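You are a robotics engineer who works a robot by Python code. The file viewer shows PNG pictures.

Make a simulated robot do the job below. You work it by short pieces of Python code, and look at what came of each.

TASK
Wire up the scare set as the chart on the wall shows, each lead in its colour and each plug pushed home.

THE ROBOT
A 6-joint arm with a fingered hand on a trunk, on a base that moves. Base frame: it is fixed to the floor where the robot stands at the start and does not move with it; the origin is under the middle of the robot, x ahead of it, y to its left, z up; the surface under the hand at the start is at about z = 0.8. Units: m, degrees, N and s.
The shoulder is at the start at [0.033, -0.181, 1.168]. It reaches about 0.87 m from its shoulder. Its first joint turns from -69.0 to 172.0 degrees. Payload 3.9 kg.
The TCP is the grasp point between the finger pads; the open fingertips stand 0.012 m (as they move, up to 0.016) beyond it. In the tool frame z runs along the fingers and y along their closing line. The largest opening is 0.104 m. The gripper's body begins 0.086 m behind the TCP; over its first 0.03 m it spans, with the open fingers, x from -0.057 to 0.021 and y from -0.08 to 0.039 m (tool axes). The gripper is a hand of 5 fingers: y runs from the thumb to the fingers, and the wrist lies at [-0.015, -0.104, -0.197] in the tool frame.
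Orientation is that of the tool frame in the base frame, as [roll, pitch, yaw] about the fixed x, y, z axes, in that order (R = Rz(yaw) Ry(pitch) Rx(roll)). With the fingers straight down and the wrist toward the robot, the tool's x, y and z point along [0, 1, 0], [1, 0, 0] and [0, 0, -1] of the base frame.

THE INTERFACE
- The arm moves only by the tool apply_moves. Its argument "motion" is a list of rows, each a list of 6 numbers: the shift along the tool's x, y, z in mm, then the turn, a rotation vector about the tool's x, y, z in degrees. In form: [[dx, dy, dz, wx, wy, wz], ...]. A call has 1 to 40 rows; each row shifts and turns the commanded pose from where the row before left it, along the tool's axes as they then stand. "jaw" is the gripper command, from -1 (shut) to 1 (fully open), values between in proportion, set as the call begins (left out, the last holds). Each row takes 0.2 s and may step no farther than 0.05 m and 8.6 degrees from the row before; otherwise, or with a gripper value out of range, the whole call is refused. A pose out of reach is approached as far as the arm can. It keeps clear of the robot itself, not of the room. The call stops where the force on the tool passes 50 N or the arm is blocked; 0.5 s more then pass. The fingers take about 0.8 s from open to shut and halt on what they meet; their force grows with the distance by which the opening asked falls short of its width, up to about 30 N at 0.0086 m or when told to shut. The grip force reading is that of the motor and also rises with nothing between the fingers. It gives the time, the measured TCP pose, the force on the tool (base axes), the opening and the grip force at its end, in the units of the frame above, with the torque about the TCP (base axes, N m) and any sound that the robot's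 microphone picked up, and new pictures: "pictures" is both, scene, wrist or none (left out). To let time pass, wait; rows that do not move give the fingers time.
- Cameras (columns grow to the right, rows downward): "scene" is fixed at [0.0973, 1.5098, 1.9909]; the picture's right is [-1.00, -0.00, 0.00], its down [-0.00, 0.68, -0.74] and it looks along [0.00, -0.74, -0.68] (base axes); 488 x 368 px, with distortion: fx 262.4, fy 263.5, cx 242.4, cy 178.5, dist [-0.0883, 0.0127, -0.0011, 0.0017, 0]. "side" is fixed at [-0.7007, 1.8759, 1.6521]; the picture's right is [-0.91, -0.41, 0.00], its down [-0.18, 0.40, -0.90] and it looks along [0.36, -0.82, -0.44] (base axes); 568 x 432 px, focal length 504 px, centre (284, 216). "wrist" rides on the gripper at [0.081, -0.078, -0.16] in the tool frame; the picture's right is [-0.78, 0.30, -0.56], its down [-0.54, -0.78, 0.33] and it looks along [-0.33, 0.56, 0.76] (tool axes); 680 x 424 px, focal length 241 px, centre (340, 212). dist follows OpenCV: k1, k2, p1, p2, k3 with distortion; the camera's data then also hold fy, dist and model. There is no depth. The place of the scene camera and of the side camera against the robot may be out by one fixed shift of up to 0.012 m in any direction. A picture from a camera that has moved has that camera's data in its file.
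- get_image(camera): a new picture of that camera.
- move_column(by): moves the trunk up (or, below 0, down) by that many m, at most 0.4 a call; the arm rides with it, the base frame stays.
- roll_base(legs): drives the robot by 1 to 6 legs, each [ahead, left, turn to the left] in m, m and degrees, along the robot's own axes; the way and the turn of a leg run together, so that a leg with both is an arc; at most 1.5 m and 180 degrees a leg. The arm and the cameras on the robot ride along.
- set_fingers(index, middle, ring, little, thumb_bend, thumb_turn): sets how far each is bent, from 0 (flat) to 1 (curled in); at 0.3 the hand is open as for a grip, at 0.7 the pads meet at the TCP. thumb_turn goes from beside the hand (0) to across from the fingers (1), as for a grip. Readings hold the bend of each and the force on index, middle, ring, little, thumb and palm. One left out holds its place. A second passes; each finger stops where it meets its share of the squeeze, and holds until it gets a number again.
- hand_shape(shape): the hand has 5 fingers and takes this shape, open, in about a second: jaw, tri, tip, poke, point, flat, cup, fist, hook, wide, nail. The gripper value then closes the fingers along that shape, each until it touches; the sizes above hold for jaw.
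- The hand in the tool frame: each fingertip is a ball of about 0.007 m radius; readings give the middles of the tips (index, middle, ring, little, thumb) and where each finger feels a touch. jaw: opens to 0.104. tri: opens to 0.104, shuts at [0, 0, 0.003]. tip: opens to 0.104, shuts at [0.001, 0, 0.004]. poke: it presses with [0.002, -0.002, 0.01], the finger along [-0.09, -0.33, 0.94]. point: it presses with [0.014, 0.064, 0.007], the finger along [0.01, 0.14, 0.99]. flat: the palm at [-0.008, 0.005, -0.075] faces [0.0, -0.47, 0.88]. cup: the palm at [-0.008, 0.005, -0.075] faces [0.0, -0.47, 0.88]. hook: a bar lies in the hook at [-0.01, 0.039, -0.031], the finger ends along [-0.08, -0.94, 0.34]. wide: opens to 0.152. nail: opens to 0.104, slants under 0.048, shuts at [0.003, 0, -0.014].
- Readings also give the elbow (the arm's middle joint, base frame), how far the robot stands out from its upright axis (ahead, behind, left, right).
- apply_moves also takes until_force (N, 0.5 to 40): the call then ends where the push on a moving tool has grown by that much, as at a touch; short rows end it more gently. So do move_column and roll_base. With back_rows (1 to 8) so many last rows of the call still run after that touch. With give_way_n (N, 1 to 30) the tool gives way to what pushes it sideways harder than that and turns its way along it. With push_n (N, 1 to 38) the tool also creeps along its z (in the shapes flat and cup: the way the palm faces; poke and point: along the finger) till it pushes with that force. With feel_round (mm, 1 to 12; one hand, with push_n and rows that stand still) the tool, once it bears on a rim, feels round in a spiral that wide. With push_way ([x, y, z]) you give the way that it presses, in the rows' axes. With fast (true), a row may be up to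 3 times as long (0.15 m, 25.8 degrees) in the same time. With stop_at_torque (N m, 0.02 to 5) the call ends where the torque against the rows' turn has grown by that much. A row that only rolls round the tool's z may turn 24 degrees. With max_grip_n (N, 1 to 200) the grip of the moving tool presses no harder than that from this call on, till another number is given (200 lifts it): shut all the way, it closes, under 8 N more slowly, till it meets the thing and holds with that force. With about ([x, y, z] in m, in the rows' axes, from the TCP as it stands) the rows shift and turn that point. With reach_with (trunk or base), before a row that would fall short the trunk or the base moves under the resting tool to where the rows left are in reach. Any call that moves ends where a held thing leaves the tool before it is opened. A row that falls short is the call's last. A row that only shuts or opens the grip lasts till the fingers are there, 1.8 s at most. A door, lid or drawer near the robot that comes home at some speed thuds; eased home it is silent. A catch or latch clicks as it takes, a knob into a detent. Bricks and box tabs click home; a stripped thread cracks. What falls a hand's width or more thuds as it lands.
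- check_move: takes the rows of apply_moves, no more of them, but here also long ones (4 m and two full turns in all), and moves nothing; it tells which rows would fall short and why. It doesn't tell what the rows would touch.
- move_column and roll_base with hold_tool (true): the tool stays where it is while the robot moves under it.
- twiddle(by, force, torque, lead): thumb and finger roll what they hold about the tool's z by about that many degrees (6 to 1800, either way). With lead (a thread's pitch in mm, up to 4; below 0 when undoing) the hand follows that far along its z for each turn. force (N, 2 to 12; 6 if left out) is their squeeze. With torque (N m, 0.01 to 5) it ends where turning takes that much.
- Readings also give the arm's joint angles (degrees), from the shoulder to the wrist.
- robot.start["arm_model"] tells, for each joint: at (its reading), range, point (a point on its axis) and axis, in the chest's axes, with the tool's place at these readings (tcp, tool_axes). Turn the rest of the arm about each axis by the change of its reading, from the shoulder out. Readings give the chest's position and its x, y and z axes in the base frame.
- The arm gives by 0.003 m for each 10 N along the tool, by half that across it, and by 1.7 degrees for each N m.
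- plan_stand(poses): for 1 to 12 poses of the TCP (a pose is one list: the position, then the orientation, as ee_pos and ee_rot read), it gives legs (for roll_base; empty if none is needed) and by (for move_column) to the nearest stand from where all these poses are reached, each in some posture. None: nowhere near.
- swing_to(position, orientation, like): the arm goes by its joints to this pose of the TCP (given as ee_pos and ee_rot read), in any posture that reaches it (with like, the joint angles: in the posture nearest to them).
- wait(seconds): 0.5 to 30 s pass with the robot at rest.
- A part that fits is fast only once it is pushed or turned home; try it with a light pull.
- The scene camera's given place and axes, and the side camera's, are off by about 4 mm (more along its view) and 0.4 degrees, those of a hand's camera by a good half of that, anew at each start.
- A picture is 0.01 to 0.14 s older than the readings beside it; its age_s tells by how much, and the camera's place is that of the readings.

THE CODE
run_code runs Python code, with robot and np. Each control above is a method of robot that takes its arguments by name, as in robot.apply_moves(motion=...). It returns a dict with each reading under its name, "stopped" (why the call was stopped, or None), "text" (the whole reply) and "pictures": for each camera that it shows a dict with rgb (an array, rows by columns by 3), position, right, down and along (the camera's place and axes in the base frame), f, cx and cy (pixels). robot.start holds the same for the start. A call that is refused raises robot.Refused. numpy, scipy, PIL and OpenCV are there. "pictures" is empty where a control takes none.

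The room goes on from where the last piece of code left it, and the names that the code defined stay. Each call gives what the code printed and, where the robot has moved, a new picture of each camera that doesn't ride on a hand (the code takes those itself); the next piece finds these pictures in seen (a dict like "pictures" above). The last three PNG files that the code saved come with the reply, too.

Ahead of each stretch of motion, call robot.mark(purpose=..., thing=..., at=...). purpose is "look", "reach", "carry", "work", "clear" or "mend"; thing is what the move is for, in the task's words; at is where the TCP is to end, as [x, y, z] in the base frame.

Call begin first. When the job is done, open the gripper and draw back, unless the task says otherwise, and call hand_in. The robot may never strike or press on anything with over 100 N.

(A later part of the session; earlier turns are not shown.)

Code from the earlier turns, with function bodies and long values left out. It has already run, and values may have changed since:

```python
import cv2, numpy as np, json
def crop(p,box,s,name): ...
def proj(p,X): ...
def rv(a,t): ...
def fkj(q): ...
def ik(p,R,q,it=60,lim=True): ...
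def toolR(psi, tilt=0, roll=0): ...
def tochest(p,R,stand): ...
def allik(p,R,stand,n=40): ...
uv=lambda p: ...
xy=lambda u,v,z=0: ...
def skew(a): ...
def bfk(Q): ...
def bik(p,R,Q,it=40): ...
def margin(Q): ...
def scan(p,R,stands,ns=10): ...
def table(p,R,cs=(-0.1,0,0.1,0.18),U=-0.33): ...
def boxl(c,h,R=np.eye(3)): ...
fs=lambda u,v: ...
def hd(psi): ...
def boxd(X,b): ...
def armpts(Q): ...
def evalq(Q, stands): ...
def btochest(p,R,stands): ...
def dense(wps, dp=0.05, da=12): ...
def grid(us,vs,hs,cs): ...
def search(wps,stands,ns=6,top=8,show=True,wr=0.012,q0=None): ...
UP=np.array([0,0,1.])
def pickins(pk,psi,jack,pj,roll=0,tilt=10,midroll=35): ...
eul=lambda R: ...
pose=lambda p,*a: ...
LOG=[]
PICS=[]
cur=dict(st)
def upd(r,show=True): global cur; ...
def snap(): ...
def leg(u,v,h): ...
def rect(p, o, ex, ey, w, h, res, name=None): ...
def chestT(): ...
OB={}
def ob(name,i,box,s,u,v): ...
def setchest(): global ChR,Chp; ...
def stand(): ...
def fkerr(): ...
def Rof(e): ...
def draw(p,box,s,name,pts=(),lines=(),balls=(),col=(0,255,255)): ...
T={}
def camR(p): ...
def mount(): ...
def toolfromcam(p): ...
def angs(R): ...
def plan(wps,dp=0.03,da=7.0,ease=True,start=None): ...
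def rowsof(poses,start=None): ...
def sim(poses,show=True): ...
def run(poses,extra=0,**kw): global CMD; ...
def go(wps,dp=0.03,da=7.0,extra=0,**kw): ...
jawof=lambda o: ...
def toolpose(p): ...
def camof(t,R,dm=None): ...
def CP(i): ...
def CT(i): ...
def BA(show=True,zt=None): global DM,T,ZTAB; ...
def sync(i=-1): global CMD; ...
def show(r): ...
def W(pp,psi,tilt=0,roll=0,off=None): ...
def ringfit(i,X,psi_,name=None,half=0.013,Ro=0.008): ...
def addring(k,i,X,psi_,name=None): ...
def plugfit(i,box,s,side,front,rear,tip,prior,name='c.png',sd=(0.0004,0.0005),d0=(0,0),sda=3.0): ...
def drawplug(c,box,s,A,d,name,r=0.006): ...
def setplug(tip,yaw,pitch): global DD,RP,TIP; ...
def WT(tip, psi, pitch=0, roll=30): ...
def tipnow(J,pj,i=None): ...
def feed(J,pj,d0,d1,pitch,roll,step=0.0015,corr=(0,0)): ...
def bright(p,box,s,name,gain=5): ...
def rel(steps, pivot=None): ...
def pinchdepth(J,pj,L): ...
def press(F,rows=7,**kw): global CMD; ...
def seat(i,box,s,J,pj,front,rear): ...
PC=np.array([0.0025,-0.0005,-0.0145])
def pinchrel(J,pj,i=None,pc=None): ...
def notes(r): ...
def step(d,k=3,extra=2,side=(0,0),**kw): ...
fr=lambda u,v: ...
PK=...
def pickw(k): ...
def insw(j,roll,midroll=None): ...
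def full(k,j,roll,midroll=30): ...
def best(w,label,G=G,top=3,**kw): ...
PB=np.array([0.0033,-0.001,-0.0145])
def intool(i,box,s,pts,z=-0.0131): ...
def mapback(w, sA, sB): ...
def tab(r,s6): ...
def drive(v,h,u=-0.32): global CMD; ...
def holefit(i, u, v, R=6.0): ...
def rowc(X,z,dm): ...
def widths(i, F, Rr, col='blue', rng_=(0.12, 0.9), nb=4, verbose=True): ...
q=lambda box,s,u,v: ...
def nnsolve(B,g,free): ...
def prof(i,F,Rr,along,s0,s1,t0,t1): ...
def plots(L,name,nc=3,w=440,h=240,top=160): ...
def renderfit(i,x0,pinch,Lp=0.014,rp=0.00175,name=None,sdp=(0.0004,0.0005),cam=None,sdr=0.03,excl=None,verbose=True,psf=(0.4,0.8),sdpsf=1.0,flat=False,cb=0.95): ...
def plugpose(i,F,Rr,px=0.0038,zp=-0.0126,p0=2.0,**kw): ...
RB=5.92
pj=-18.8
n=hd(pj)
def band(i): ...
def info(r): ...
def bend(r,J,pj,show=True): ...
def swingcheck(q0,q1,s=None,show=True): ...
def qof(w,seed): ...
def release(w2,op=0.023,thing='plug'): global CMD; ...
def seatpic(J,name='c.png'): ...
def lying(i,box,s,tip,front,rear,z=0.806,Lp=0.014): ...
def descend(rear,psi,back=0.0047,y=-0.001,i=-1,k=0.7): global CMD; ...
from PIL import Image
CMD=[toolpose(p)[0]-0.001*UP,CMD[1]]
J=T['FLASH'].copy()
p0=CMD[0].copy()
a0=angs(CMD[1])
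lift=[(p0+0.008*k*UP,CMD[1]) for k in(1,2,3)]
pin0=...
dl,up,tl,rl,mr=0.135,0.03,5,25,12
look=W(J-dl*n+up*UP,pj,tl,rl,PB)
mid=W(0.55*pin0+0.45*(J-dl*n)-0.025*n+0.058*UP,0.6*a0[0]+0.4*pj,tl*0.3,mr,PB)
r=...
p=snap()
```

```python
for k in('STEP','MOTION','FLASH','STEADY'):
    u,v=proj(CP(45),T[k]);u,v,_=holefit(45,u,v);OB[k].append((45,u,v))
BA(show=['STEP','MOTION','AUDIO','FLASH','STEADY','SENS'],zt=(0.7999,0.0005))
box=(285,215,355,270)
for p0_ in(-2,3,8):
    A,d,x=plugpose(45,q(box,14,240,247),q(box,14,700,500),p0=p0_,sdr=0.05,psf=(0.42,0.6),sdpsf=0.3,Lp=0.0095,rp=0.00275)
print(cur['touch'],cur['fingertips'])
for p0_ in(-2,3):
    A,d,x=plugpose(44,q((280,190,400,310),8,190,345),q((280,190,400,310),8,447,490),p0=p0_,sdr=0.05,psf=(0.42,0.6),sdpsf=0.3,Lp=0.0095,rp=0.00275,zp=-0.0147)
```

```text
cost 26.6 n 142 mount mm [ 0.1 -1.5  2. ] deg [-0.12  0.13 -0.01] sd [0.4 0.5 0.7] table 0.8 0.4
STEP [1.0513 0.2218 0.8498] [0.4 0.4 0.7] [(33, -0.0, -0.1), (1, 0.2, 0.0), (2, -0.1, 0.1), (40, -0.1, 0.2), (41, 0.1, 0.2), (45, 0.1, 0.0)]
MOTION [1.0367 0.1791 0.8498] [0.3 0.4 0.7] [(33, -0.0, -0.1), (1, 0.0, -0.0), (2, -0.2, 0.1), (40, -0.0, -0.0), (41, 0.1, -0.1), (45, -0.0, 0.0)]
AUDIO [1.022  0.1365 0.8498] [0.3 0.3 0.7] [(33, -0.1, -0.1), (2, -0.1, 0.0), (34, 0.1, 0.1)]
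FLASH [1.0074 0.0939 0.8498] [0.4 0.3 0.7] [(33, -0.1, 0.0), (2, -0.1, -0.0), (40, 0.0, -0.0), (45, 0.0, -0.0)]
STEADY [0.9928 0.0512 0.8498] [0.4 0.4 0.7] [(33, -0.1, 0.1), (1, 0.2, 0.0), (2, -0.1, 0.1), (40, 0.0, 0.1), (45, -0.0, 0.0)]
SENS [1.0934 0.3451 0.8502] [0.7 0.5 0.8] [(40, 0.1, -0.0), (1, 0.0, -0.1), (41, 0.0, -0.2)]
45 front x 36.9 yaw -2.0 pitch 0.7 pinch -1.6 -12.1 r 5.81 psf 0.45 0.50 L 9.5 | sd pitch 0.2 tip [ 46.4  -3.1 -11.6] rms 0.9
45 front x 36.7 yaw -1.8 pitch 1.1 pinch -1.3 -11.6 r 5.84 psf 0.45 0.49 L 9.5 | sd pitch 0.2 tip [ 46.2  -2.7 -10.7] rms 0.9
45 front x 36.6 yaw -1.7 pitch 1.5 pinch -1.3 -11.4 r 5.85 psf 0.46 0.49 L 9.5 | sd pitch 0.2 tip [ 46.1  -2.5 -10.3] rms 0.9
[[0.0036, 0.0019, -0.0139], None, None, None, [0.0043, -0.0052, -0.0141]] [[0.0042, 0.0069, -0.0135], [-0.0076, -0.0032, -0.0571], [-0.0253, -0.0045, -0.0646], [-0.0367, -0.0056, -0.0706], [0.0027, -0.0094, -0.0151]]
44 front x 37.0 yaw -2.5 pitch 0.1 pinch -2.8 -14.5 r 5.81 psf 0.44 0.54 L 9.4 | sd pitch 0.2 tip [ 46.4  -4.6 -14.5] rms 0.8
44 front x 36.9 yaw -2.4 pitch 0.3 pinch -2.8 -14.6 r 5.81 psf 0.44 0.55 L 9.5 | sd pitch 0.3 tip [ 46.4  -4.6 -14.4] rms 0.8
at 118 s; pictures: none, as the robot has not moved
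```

```python
for i,l in enumerate(LOG):
    if l['time_s']>60 and l.get('touch') and l['touch'][0] and l['touch'][4]:
        print(i,l['time_s'],l['opening'],l['fingertips'][0],l['fingertips'][4],l['touch'][0],l['touch'][4],l['finger forces'][0],l['finger forces'][4])
print(RB,TIP,DD)
for zp_ in(-0.0135,-0.0125,-0.0115):
    for p0_ in(0,2):
        A,d,x=plugpose(45,q(box,14,240,247),q(box,14,700,500),p0=p0_,zp=zp_,sdr=0.05,psf=(0.42,0.6),sdpsf=0.3,Lp=0.0095,rp=0.00275)
```

```text
31 60.9 0.0023 [0.004, 0.0064, -0.0134] [0.0038, -0.012, -0.0159] [0.0054, 0.0007, -0.014] [0.0032, -0.0057, -0.015] 5.0 3.3
32 62.0 0.0001 [0.004, 0.0064, -0.0134] [0.002, -0.0108, -0.0163] [0.0062, 0.003, -0.0129] [0.0026, -0.0049, -0.0152] 14.4 8.1
33 63.1 0.0004 [0.004, 0.0064, -0.0134] [0.0014, -0.0103, -0.016] [0.0058, 0.0022, -0.0132] [0.0025, -0.0049, -0.0144] 14.5 8.5
34 64.2 0.0004 [0.0048, 0.0059, -0.0133] [0.003, -0.0109, -0.0158] [0.005, 0.002, -0.0128] [0.003, -0.005, -0.0152] 11.0 8.5
35 64.9 0.0004 [0.0047, 0.005, -0.013] [0.003, -0.0109, -0.0158] [0.0055, 0.0011, -0.0136] [0.003, -0.0043, -0.0149] 10.6 8.7
38 74.5 0.0217 [0.0034, 0.0187, -0.0137] [0.0023, -0.0184, -0.0151] [0.0065, 0.0136, -0.0073] [0.0026, -0.02, -0.0071] 1.6 1.5
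39 75.4 0.0222 [0.0021, 0.0188, -0.0137] [0.0023, -0.0184, -0.0151] [0.0061, 0.0138, -0.0073] [0.0021, -0.02, -0.0072] 1.6 1.8
40 77.1 0.0037 [0.0044, 0.0062, -0.0141] [0.0026, -0.0116, -0.0147] [0.0043, 0.003, -0.0122] [0.0048, -0.0058, -0.0142] 4.4 3.5
41 78.3 0.0019 [0.0037, 0.0072, -0.0138] [0.0026, -0.0114, -0.0153] [0.0045, 0.001, -0.0128] [0.0037, -0.0059, -0.0132] 2.7 2.4
42 79.4 0.0019 [0.0037, 0.0072, -0.0138] [0.0026, -0.0114, -0.0153] [0.004, 0.0012, -0.0128] [0.0039, -0.0047, -0.0128] 2.8 2.5
43 84.7 0.0019 [0.0037, 0.0072, -0.0138] [0.0026, -0.011, -0.0146] [0.0041, 0.0019, -0.0127] [0.0047, -0.0048, -0.0129] 2.7 2.2
44 88.0 0.0019 [0.0037, 0.0072, -0.0138] [0.0026, -0.011, -0.0146] [0.0042, 0.0021, -0.0129] [0.0043, -0.0047, -0.013] 2.6 2.4
45 90.5 0.0019 [0.0043, 0.0076, -0.0136] [0.0019, -0.0113, -0.0151] [0.0045, 0.0014, -0.0131] [0.0028, -0.0052, -0.0127] 2.9 2.8
46 94.3 0.0017 [0.0043, 0.0058, -0.0138] [0.0019, -0.0113, -0.0151] [0.0042, 0.0013, -0.0133] [0.004, -0.0044, -0.0126] 4.0 3.2
47 95.6 0.0002 [0.0041, 0.0056, -0.0132] [0.0006, -0.0084, -0.0158] [0.0039, 0.0023, -0.0122] [0.0016, -0.0041, -0.0124] 10.6 9.4
48 96.9 0.0001 [0.0041, 0.0056, -0.0132] [0.0002, -0.0093, -0.0163] [0.0046, 0.0027, -0.0113] [0.0021, -0.0038, -0.012] 14.8 11.0
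49 97.8 0.0001 [0.0041, 0.0056, -0.0132] [-0.0009, -0.0087, -0.0162] [0.0058, 0.0039, -0.0124] [0.0021, -0.0051, -0.0132] 16.6 11.7
50 98.7 0.0001 [0.0041, 0.0056, -0.0132] [-0.0002, -0.0091, -0.0162] [0.0061, 0.0029, -0.0124] [0.0016, -0.004, -0.0113] 16.5 11.1
51 100.4 0.0 [0.0041, 0.0056, -0.0132] [0.0021, -0.0106, -0.0149] [0.0036, 0.0008, -0.0124] [0.0041, -0.0049, -0.0128] 6.9 6.5
56 112.4 0.0147 [0.0039, 0.014, -0.0145] [0.0033, -0.0147, -0.0151] [0.007, 0.0113, -0.0058] [0.003, -0.0151, -0.0085] 2.3 1.1
57 114.1 0.0051 [0.0043, 0.0074, -0.0151] [0.0026, -0.0108, -0.0159] [0.005, 0.0061, -0.0114] [0.0034, -0.0053, -0.0147] 5.6 3.5
58 115.2 0.0037 [0.0042, 0.0069, -0.0135] [0.0027, -0.0094, -0.0151] [0.0048, 0.0019, -0.0138] [0.0044, -0.0061, -0.0138] 3.9 3.8
59 118.5 0.0037 [0.0042, 0.0069, -0.0135] [0.0027, -0.0094, -0.0151] [0.0036, 0.0019, -0.0139] [0.0043, -0.0052, -0.0141] 3.6 3.5
5.92 [ 0.0507 -0.0068 -0.0078] [ 0.9915 -0.0885  0.0955]
45 front x 37.1 yaw -1.9 pitch 0.9 pinch -2.1 -13.0 r 5.78 psf 0.45 0.50 L 9.5 | sd pitch 0.2 tip [ 46.6  -3.5 -12.3] rms 1.0
45 front x 37.0 yaw -1.8 pitch 1.1 pinch -1.9 -12.6 r 5.80 psf 0.45 0.49 L 9.5 | sd pitch 0.2 tip [ 46.5  -3.2 -11.8] rms 0.9
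45 front x 36.8 yaw -1.9 pitch 0.9 pinch -1.5 -11.9 r 5.82 psf 0.45 0.50 L 9.5 | sd pitch 0.2 tip [ 46.3  -2.9 -11.2] rms 0.9
45 front x 36.7 yaw -1.9 pitch 1.1 pinch -1.3 -11.6 r 5.84 psf 0.45 0.50 L 9.5 | sd pitch 0.2 tip [ 46.2  -2.7 -10.8] rms 0.9
45 front x 36.5 yaw -2.0 pitch 0.7 pinch -1.0 -10.9 r 5.85 psf 0.45 0.50 L 9.5 | sd pitch 0.2 tip [ 46.   -2.5 -10.3] rms 0.9
45 front x 36.4 yaw -1.9 pitch 1.0 pinch -0.9 -10.6 r 5.87 psf 0.45 0.49 L 9.5 | sd pitch 0.2 tip [45.9 -2.3 -9.9] rms 0.9
at 118 s; pictures: none, as the robot has not moved
```

```python
setplug((46.6,-3.4,-12.1),-1.9,1.0);J=T['FLASH'].copy();roll=25
sync(45)
w=WT(J-0.030*n,pj,0,roll)
robot.mark(purpose='carry',thing='red plug',at=WT(J+0.0095*n,pj,0,roll)[0].tolist())
wm=WT(J-0.058*n+0.009*UP,pj,1,roll)
r=go([wm,w],dp=0.02);notes(r);show(r)
p=snap();tipnow(J,pj,-1);crop(p,(240,180,380,290),8,'a.png');Image.fromarray(p['rgb']).resize((1360,848),Image.LANCZOS).save('b.png');print(proj(CP(-1),J))
```

```text
rows 5 min margin,sv,room,own [21.7633  0.0645  0.1051  0.1216] max step 6.9 end [  4.  43.  74.  34. -90. 133.]
t 120.0 stop None pos [0.9385, 0.1224, 0.836] rot [-155.0, -0.1, -20.8] F [1.0, -0.6, 0.4] T [-0.01, 0.05, -0.05] open 0.0037 grip 6.2 q [3.7, 43.3, 0.0, 74.5, 34.6, -90.5, 133.2] 
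  meas-cmd mm [ 2.3  0.3 -1.4] angs [-20.8   0.1  25. ] tips [[0.0042, 0.0069, -0.0135], [-0.0076, -0.0032, -0.0571], [0.0027, -0.0094, -0.0151]] ff [3.6, 0.1, 0.0, 0.0, 3.3, 0.1]
{'finger forces': [3.6, 0.1, 0.0, 0.0, 3.3, 0.1], 'touch': [[0.0031, 0.0022, -0.0138], None, None, None, [0.0042, -0.0047, -0.0136]], 'mean force': None, 'bend': [0.76, 1.0, 1.0, 1.0, 0.5, 1.0]} [[0.0042, 0.0069, -0.0135], [0.0027, -0.0094, -0.0151]]
pic 46
  tip vs jack: depth -29.0 left 0.8 up -0.8 | axis yaw 0.2 pitch 0.0 | F along 1.1 left -0.2 up 0.4
[251.8259 202.8428]
at 120 s; pictures: scene, side, a.png, b.png
```

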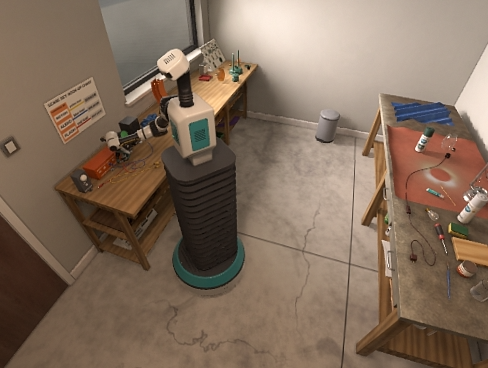

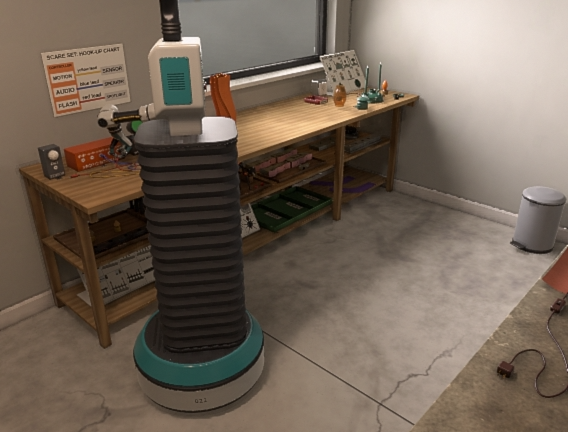

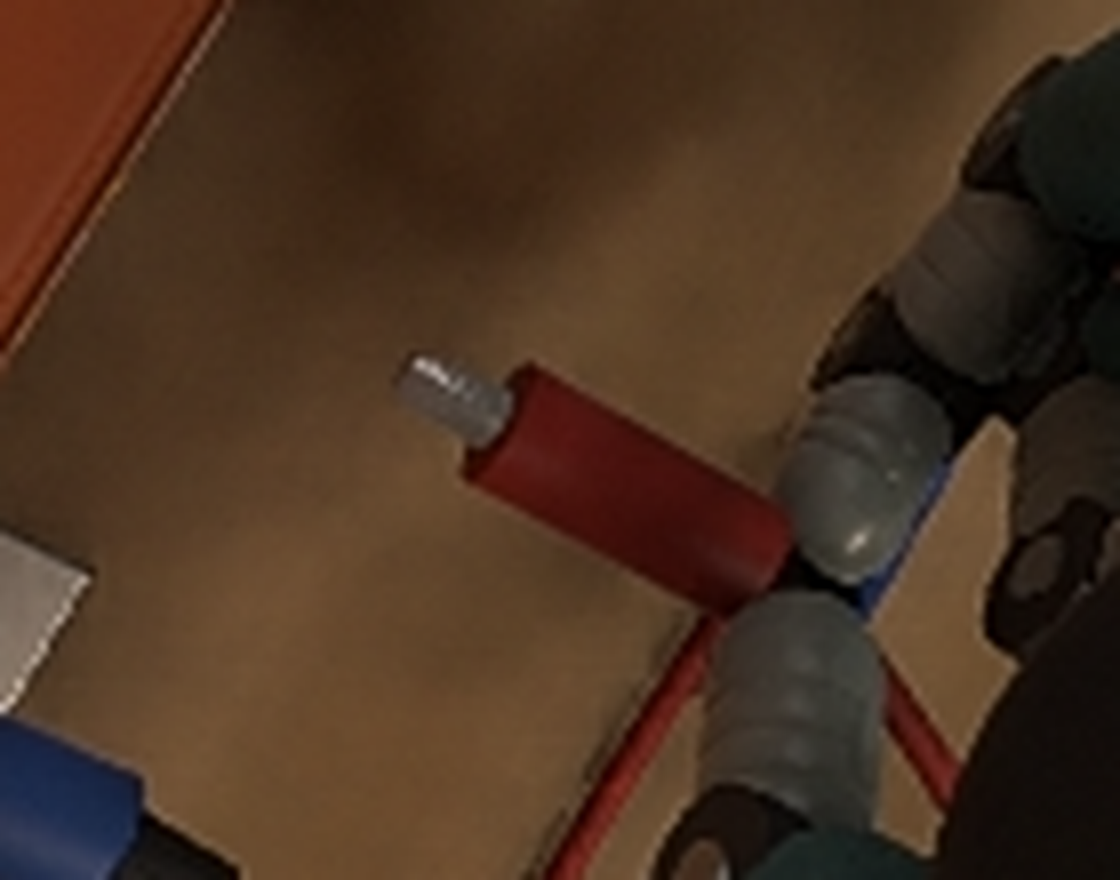

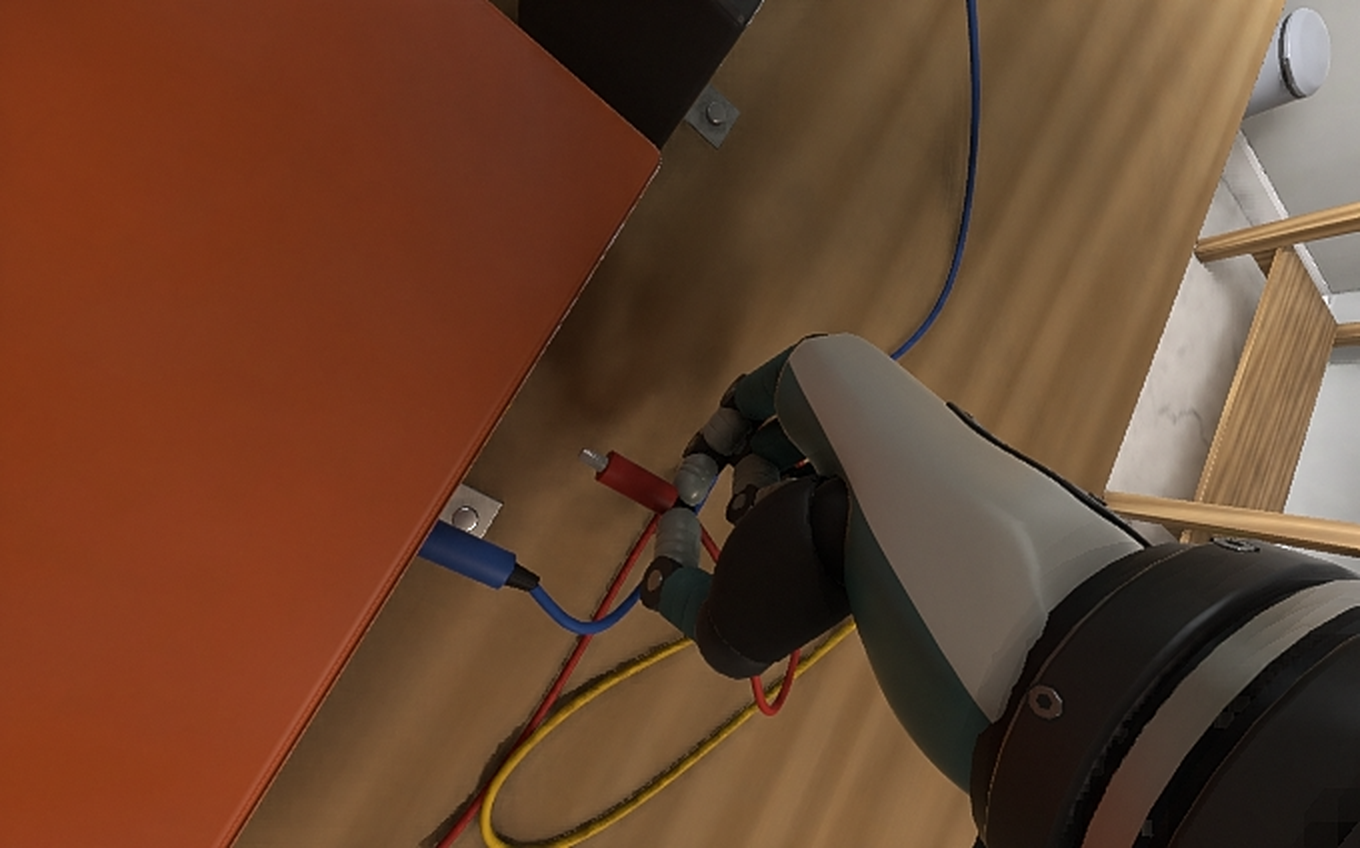

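```python
for p0_ in(0,2):
    A,d,x=plugpose(46,q((240,180,380,290),8,497,422),q((240,180,380,290),8,760,565),p0=p0_,zp=-0.013,sdr=0.05,psf=(0.42,0.6),sdpsf=0.3,Lp=0.0095,rp=0.00275)
for i in(45,46):
    for k in('ctA','ctB'):print(i,k,T[k],proj(CP(i),T[k]))
b45=(150,195,200,245);b46=(215,235,265,285)
crop(PICS[45],b45,18,'a.png');crop(PICS[46],b46,18,'b.png')
```

```text
46 front x 37.1 yaw -1.9 pitch 1.3 pinch -1.8 -12.6 r 5.76 psf 0.43 0.58 L 9.5 | sd pitch 0.2 tip [ 46.6  -3.2 -11.6] rms 0.8
46 front x 37.1 yaw -1.8 pitch 1.6 pinch -1.9 -12.7 r 5.76 psf 0.43 0.58 L 9.5 | sd pitch 0.2 tip [ 46.6  -3.2 -11.5] rms 0.8
45 ctA [0.998  0.1325 0.8021] [189.3161 215.2296]
45 ctB [1.0057 0.1541 0.8001] [174.3168 237.6929]
46 ctA [0.998  0.1325 0.8021] [251.2916 251.6062]
46 ctB [1.0057 0.1541 0.8001] [235.588  276.1906]
at 120 s; pictures: a.png, b.png
```

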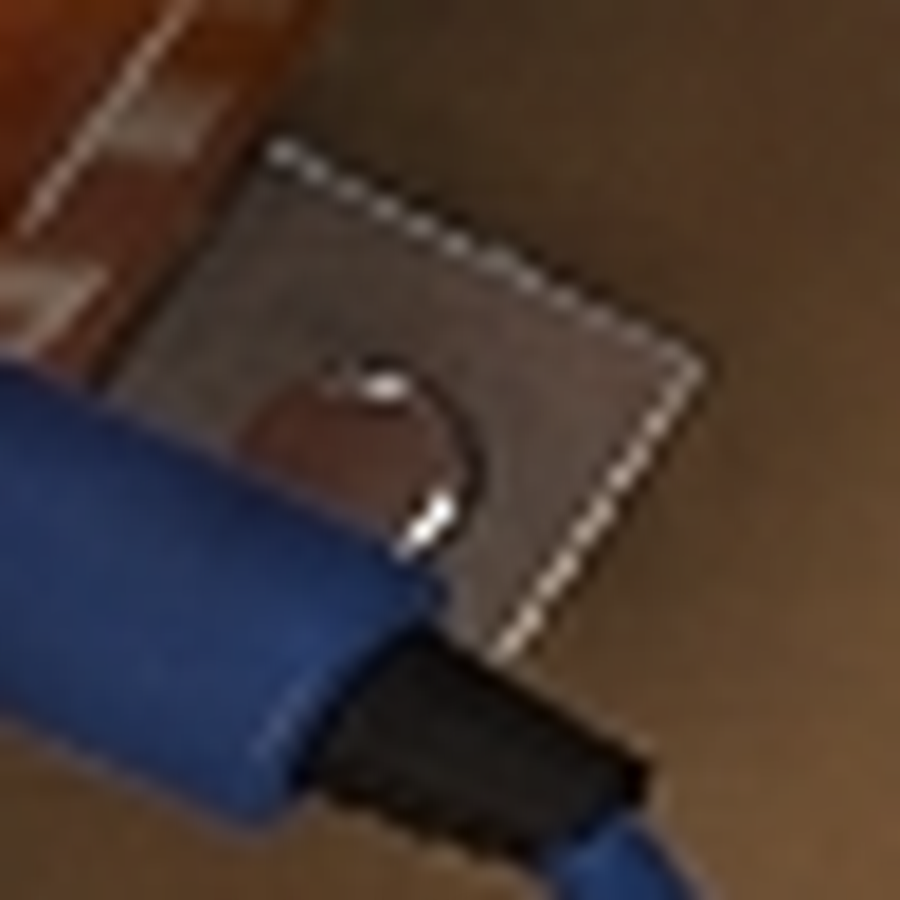

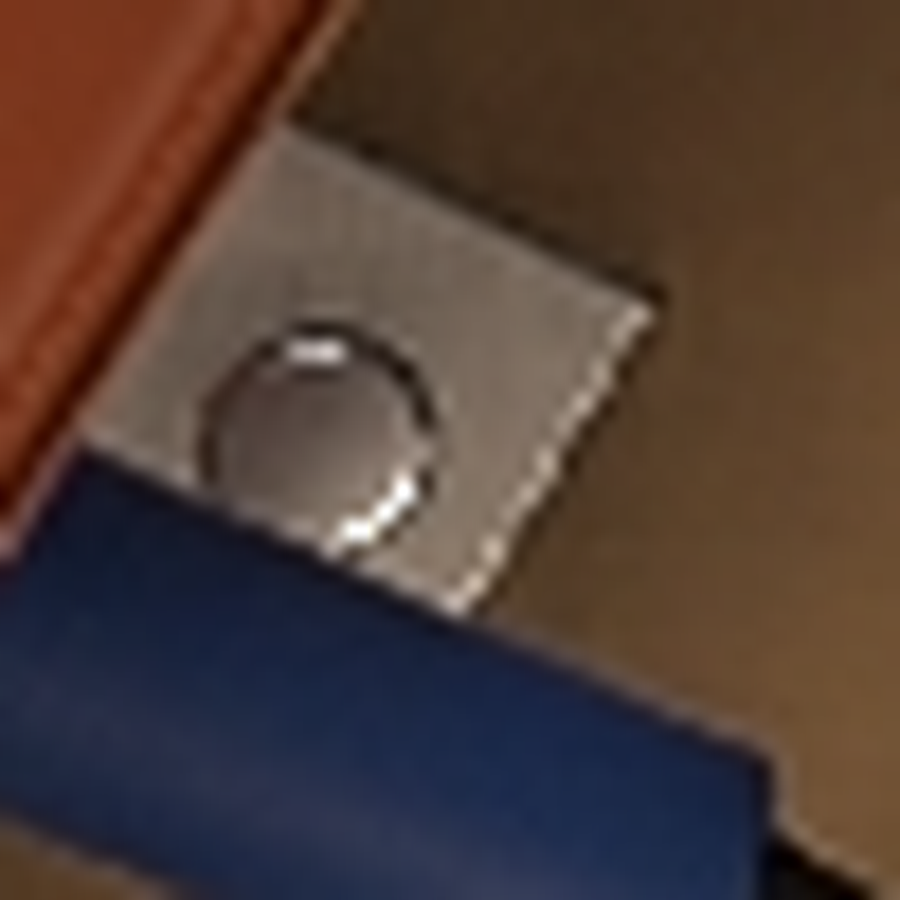

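```python
ob('ctA',45,b45,18,710,365);ob('ctA',46,b46,18,662,308)
BA(show=['ctA','FLASH'],zt=(0.7999,0.0005))
setplug((46.6,-3.3,-11.8),-1.9,1.3);J=T['FLASH'].copy();tipnow(J,pj,46);print(PICS[46]['pose'][0]-CMD[0])
```

```text
cost 27.1 n 146 mount mm [ 0.1 -1.6  2. ] deg [-0.12  0.13 -0.01] sd [0.4 0.5 0.6] table 0.8001 0.4
ctA [0.9978 0.1325 0.8023] [0.3 0.3 1. ] [(33, 0.1, -0.0), (34, -0.1, 0.1), (35, 0.2, 0.1), (45, -0.1, 0.0), (46, -0.1, -0.1)]
FLASH [1.0074 0.0939 0.8499] [0.4 0.3 0.7] [(33, -0.1, 0.0), (2, -0.1, -0.0), (40, 0.0, 0.0), (45, 0.0, -0.0)]
  tip vs jack: depth -28.7 left 0.7 up -1.2 | axis yaw 0.3 pitch -0.2 | F along 1.1 left -0.2 up 0.4
[ 0.0014  0.0002 -0.0009]
at 120 s; pictures: none, as the robot has not moved
```

```python
t_,R_=PICS[46]['pose'];CMD=[CMD[0]+0.8*(t_-CMD[0]),R_.copy()]
robot.mark(purpose='work',thing='red plug into FLASH',at=WT(J+0.0095*n,pj,0,roll)[0].tolist())
P=plan([WT(J-0.008*n,pj,0,roll)],dp=0.006,ease=False)+feed(J,pj,-0.008,0.006,0,roll);assert sim(P) is not None
r=run(P,until_force=2);notes(r);show(r);tipnow(J,pj);bend(r,J,pj)
p=snap();tipnow(J,pj,-1);crop(p,(240,180,380,290),8,'a.png')
```

```text
rows 13 min margin,sv,room,own [25.0172  0.062   0.0868  0.1169] max step 2.8 end [ 14.  41.  60.  30. -88. 125.]
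t 122.8 stop stopped in row 12: the force on the tool changed by as much as was asked; the commanded pose now lies on the row's line, as far along as the tool got pos [0.9668, 0.1133, 0.8381] rot [-154.7, -0.5, -21.3] F [0.7, 0.2, 0.5] T [0.02, 0.02, 0.01] open 0.0037 grip 6.5 q [11.8, 41.7, 0.0, 63.7, 31.2, -88.6, 127.4] 
  meas-cmd mm [-3.6  2.8  0.6] angs [-21.1   0.6  25.3] tips [[0.0042, 0.0069, -0.0135], [-0.0076, -0.0032, -0.0571], [0.0027, -0.0094, -0.0151]] ff [3.5, 0.0, 0.0, 0.1, 3.6, 0.0]
  NOTE ["stopped in row 12: the force on the tool changed by as much as was asked; the commanded pose now lies on the row's line, as far along as the tool got"]
{'finger forces': [3.5, 0.0, 0.0, 0.1, 3.6, 0.0], 'touch': [[0.0041, 0.0022, -0.0139], None, None, None, [0.0037, -0.005, -0.0137]], 'mean force': None, 'bend': [0.76, 1.0, 1.0, 1.0, 0.5, 1.0]} [[0.0042, 0.0069, -0.0135], [0.0027, -0.0094, -0.0151]]
  tip vs jack: depth 1.7 left 1.2 up 0.7 | axis yaw -0.2 pitch 0.1 | F along 0.6 left 0.4 up 0.5
  F along 0.6 left 0.4 up 0.5 | moment at the hole: about left 0.043 about up -0.014
pic 47
  tip vs jack: depth 1.1 left 0.2 up 0.4 | axis yaw -0.3 pitch 0.1 | F along 0.6 left 0.4 up 0.5
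at 123 s; pictures: scene, side, a.png
```

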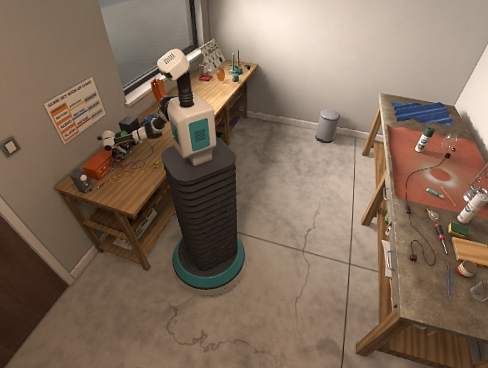

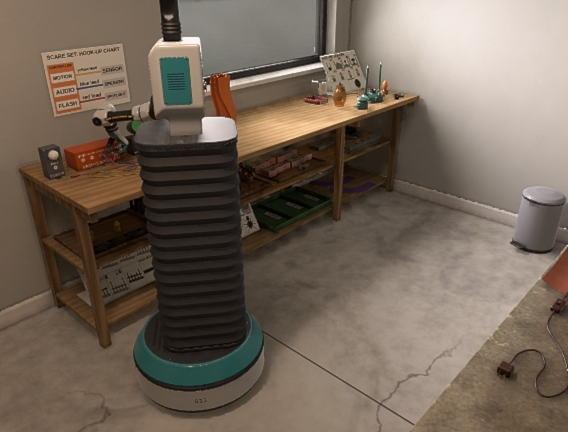

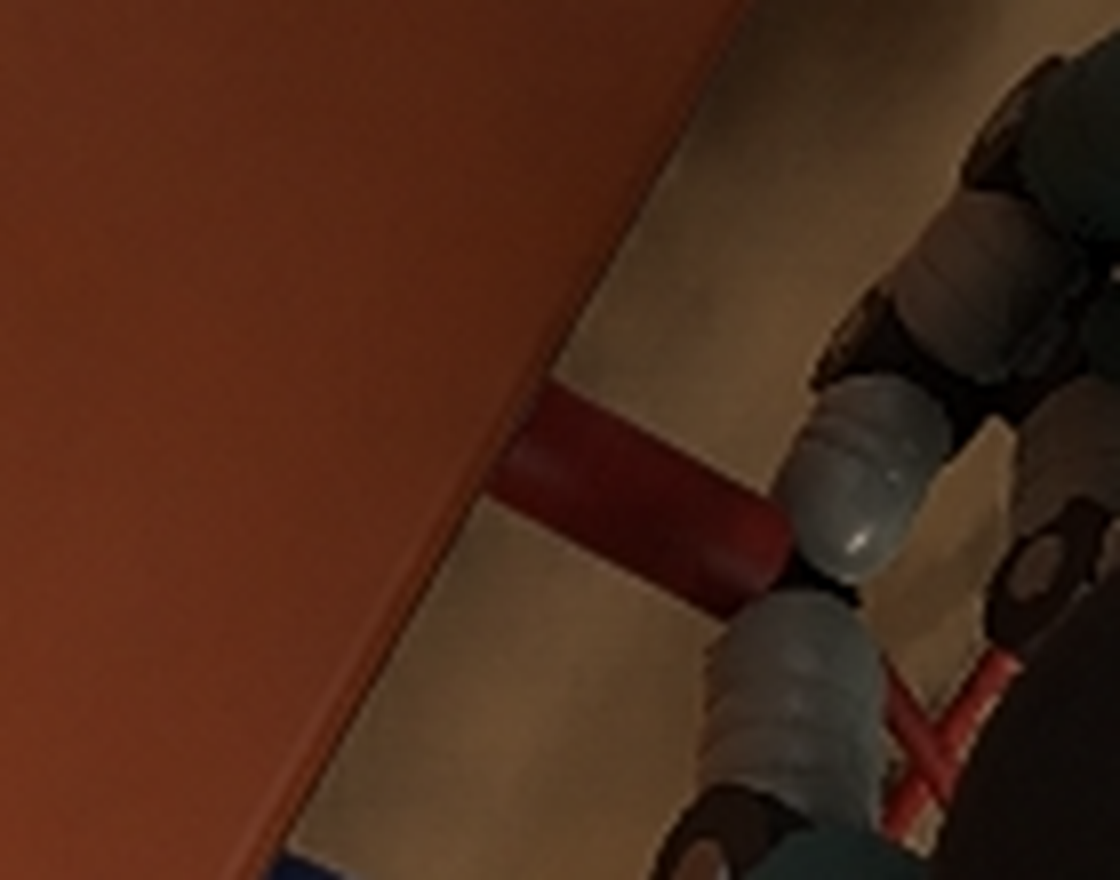

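```python
t_,R_=toolpose(PICS[47]);CMD=[t_.copy(),R_.copy()]
r=step(0.005,k=4,side=(0.2,0.3));show(r);tipnow(J,pj);bend(r,J,pj)
p=snap();tipnow(J,pj,-1);crop(p,(240,180,380,290),8,'a.png')
```

```text
t 124.1 stop None pos [0.9699, 0.111, 0.8379] rot [-154.7, -0.5, -21.4] F [-5.3, 1.8, -0.7] T [0.0, -0.04, -0.06] open 0.0033 grip 6.6 q [12.9, 41.5, 0.0, 62.3, 30.7, -88.4, 126.6] 
  meas-cmd mm [-0.9 -0.1 -0.3] angs [-21.2   0.6  25.3] tips [[0.0042, 0.0069, -0.0135], [-0.0076, -0.0032, -0.0571], [0.0023, -0.0096, -0.0151]] ff [4.7, 0.1, 0.0, 0.1, 4.0, 0.0]
  touch [[0.005, 0.0029, -0.013], None, None, None, [0.0037, -0.0044, -0.0139]]
{'finger forces': [4.7, 0.1, 0.0, 0.1, 4.0, 0.0], 'touch': [[0.005, 0.0029, -0.013], None, None, None, [0.0037, -0.0044, -0.0139]], 'mean force': [-4.62, 1.39, 0.02], 'bend': [0.76, 1.0, 1.0, 1.0, 0.5, 1.0]} [[0.0042, 0.0069, -0.0135], [0.0023, -0.0096, -0.0151]]
  tip vs jack: depth 5.3 left -0.0 up 0.5 | axis yaw -0.3 pitch 0.1 | F along -4.8 left -0.2 up 0.0
  F along -5.6 left -0.0 up -0.7 | moment at the hole: about left -0.003 about up -0.037
pic 48
  tip vs jack: depth 4.5 left -0.8 up 0.7 | axis yaw -0.4 pitch 0.1 | F along -4.8 left -0.2 up 0.0
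at 124 s; pictures: scene, side, a.png
```

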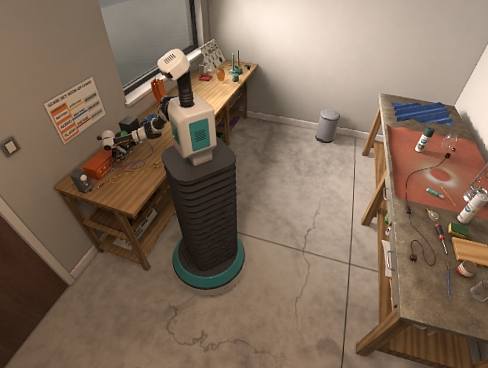

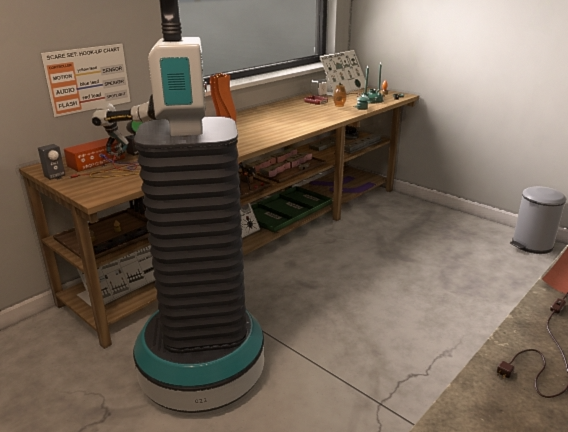

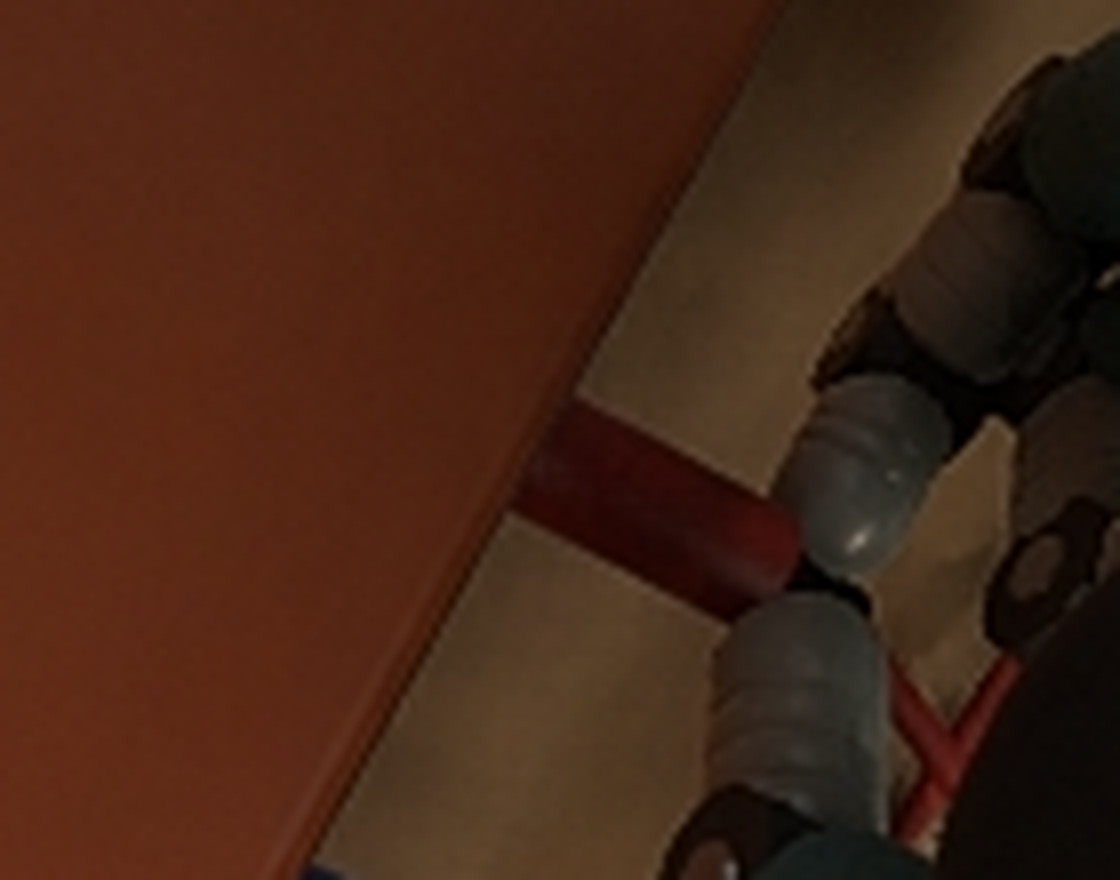

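```python
r=step(0.007,k=4,side=(0.8,1.0),jaw=-1,max_grip_n=12);show(r);tipnow(J,pj);bend(r,J,pj)
p=snap();tipnow(J,pj,-1);crop(p,(240,180,380,290),8,'a.png')
```

```text
t 125.4 stop None pos [0.9723, 0.1122, 0.8379] rot [-154.7, -0.1, -21.5] F [-11.1, 2.1, -0.3] T [-0.02, -0.1, -0.13] open 0.0006 grip 12.1 q [15.0, 40.9, 0.0, 59.4, 29.9, -88.0, 125.2] 
  meas-cmd mm [-5.4  2.6 -1.3] angs [-21.5   0.1  25.3] tips [[0.0046, 0.0067, -0.0131], [-0.0076, -0.0032, -0.0571], [0.0006, -0.0093, -0.016]] ff [13.5, 0.0, 0.0, 0.0, 9.4, 0.0]
  touch [[0.0058, 0.0034, -0.0116], None, None, None, [0.0032, -0.0036, -0.0125]]
{'finger forces': [13.5, 0.0, 0.0, 0.0, 9.4, 0.0], 'touch': [[0.0058, 0.0034, -0.0116], None, None, None, [0.0032, -0.0036, -0.0125]], 'mean force': [-10.86, 2.67, -1.06], 'bend': [0.75, 1.0, 1.0, 1.0, 0.5, 1.0]} [[0.0046, 0.0067, -0.0131], [0.0006, -0.0093, -0.016]]
  tip vs jack: depth 7.3 left 1.8 up 0.2 | axis yaw -0.4 pitch -0.3 | F along -11.1 left -1.0 up -1.1
  F along -11.2 left -1.6 up -0.3 | moment at the hole: about left 0.020 about up 0.008
pic 49
  tip vs jack: depth 7.2 left 0.6 up -0.3 | axis yaw -0.4 pitch -0.2 | F along -11.1 left -1.0 up -1.1
at 125 s; pictures: scene, side, a.png
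```

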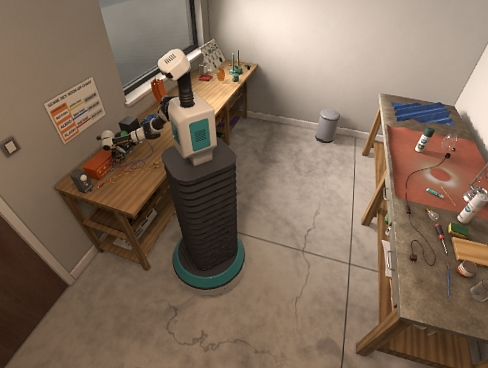

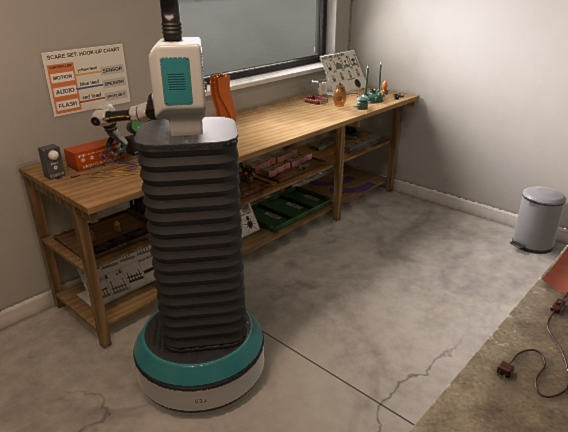

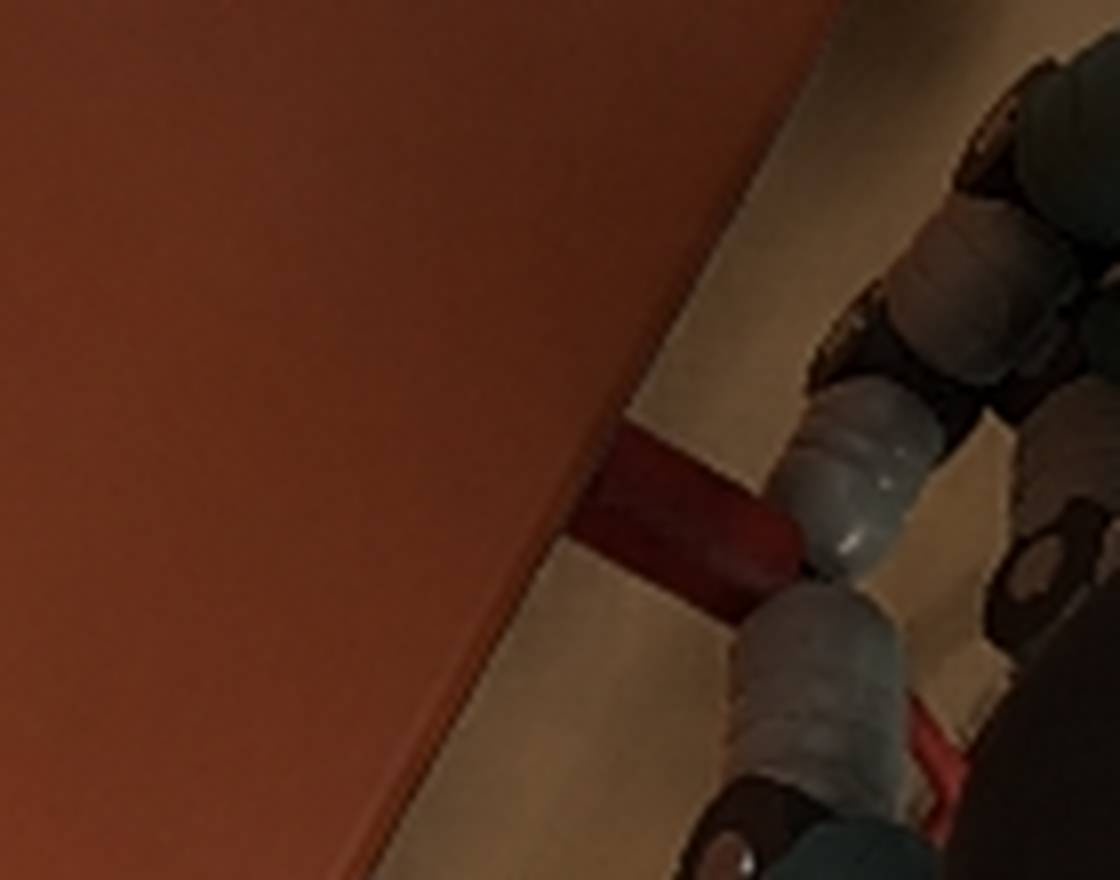

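```python
r=step(0.005,k=3,side=(0.4,1.2));show(r);tipnow(J,pj);bend(r,J,pj)
p=snap();tipnow(J,pj,-1);crop(p,(240,180,380,290),8,'a.png')
```

```text
t 126.5 stop None pos [0.9776, 0.1107, 0.8374] rot [-154.7, -0.1, -21.6] F [-13.4, 3.8, -0.6] T [-0.01, -0.13, -0.12] open 0.0007 grip 12.2 q [16.6, 40.6, 0.0, 57.2, 29.1, -87.6, 124.1] 
  meas-cmd mm [-4.9  2.3 -3. ] angs [-21.6   0.1  25.3] tips [[0.0046, 0.0067, -0.0131], [-0.0076, -0.0032, -0.0571], [0.0006, -0.0093, -0.016]] ff [15.2, 0.0, 0.0, 0.0, 10.7, 0.0]
  touch [[0.0067, 0.0043, -0.0118], None, None, None, [0.0034, -0.0039, -0.0123]]
  NOTE ['heard: snap']
{'finger forces': [15.2, 0.0, 0.0, 0.0, 10.7, 0.0], 'touch': [[0.0067, 0.0043, -0.0118], None, None, None, [0.0034, -0.0039, -0.0123]], 'mean force': [-13.3, 3.34, 0.11], 'bend': [0.75, 1.0, 1.0, 1.0, 0.5, 1.0]} [[0.0046, 0.0067, -0.0131], [0.0006, -0.0093, -0.016]]
  tip vs jack: depth 12.8 left 2.0 up -0.3 | axis yaw -0.5 pitch -0.3 | F along -13.7 left -1.1 up 0.1
  F along -13.9 left -0.7 up -0.6 | moment at the hole: about left 0.024 about up -0.004
pic 50
  tip vs jack: depth 12.5 left 0.3 up 0.6 | axis yaw -0.5 pitch -0.2 | F along -13.7 left -1.1 up 0.1
at 127 s; pictures: scene, side, a.png
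```

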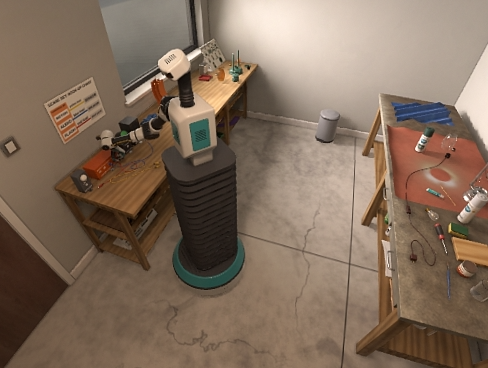

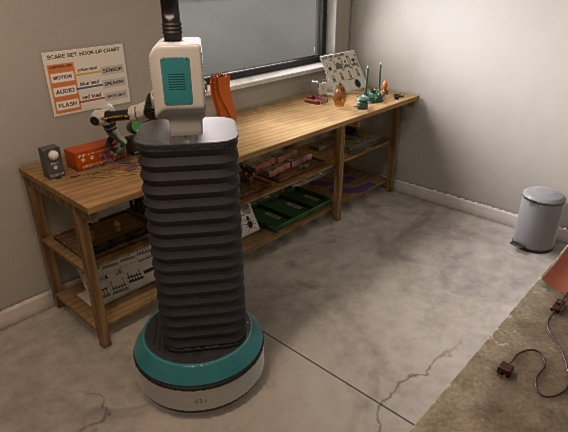

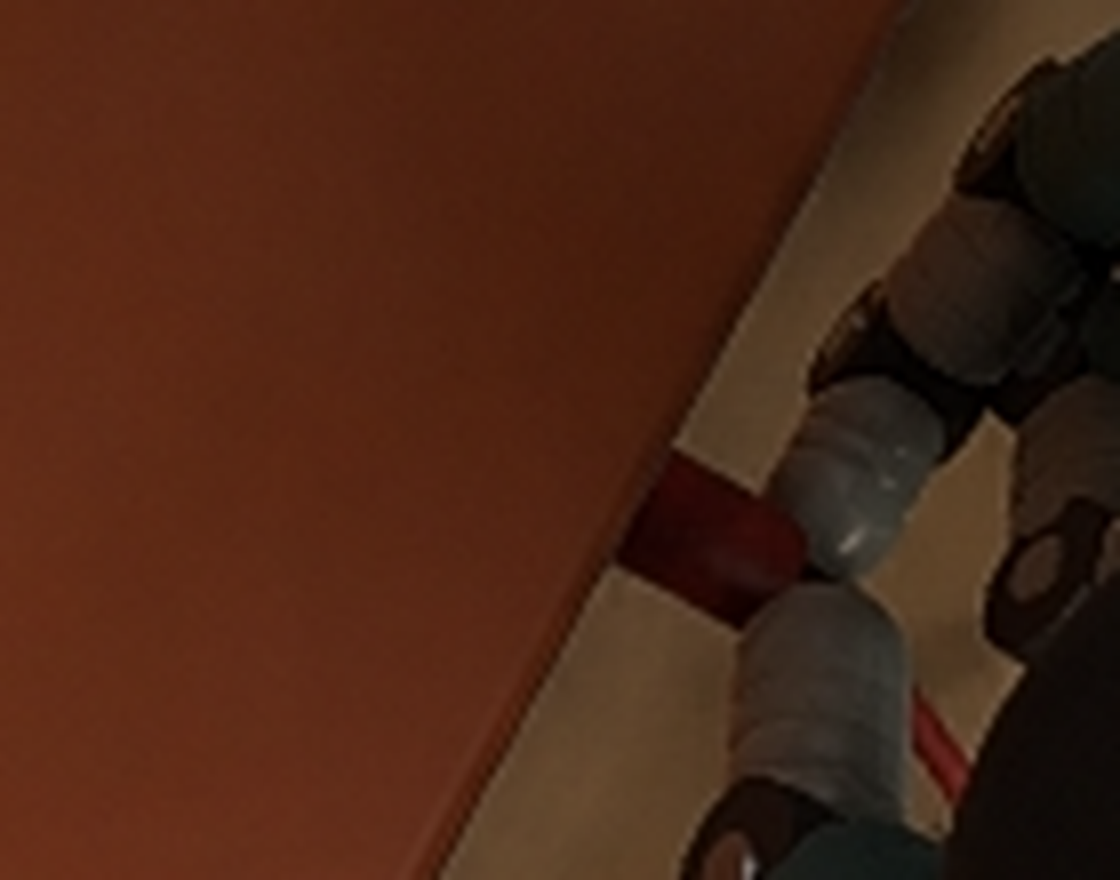

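```python
for i in(33,34,35,48,49,50,51):
    l=LOG[i];F=np.array(l.get('mean force') or l['contact_force']);print(i,l['time_s'],round(F@n,1),round(np.array(l['ee_pos'])@n,4))
print(PK['r2'],proj(CP(45),PK['r2'][0]),proj(CP(44),PK['r2'][0]))
crop(PICS[45],(70,384,150,424),12,'a.png');crop(PICS[44],(300,165,380,225),12,'b.png')
```

```text
33 63.1 -11.5 0.8875
34 64.2 0.7 0.8869
35 64.9 4.1 0.8836
48 96.9 -14.8 0.8865
49 97.8 -19.6 0.8882
50 98.7 -16.4 0.8902
51 100.4 1.6 0.8883
(array([1.0209, 0.2983, 0.806 ]), np.float64(60.970882778287674)) [106.7324 415.1976] [351.1877 208.0071]
at 127 s; pictures: a.png, b.png
```

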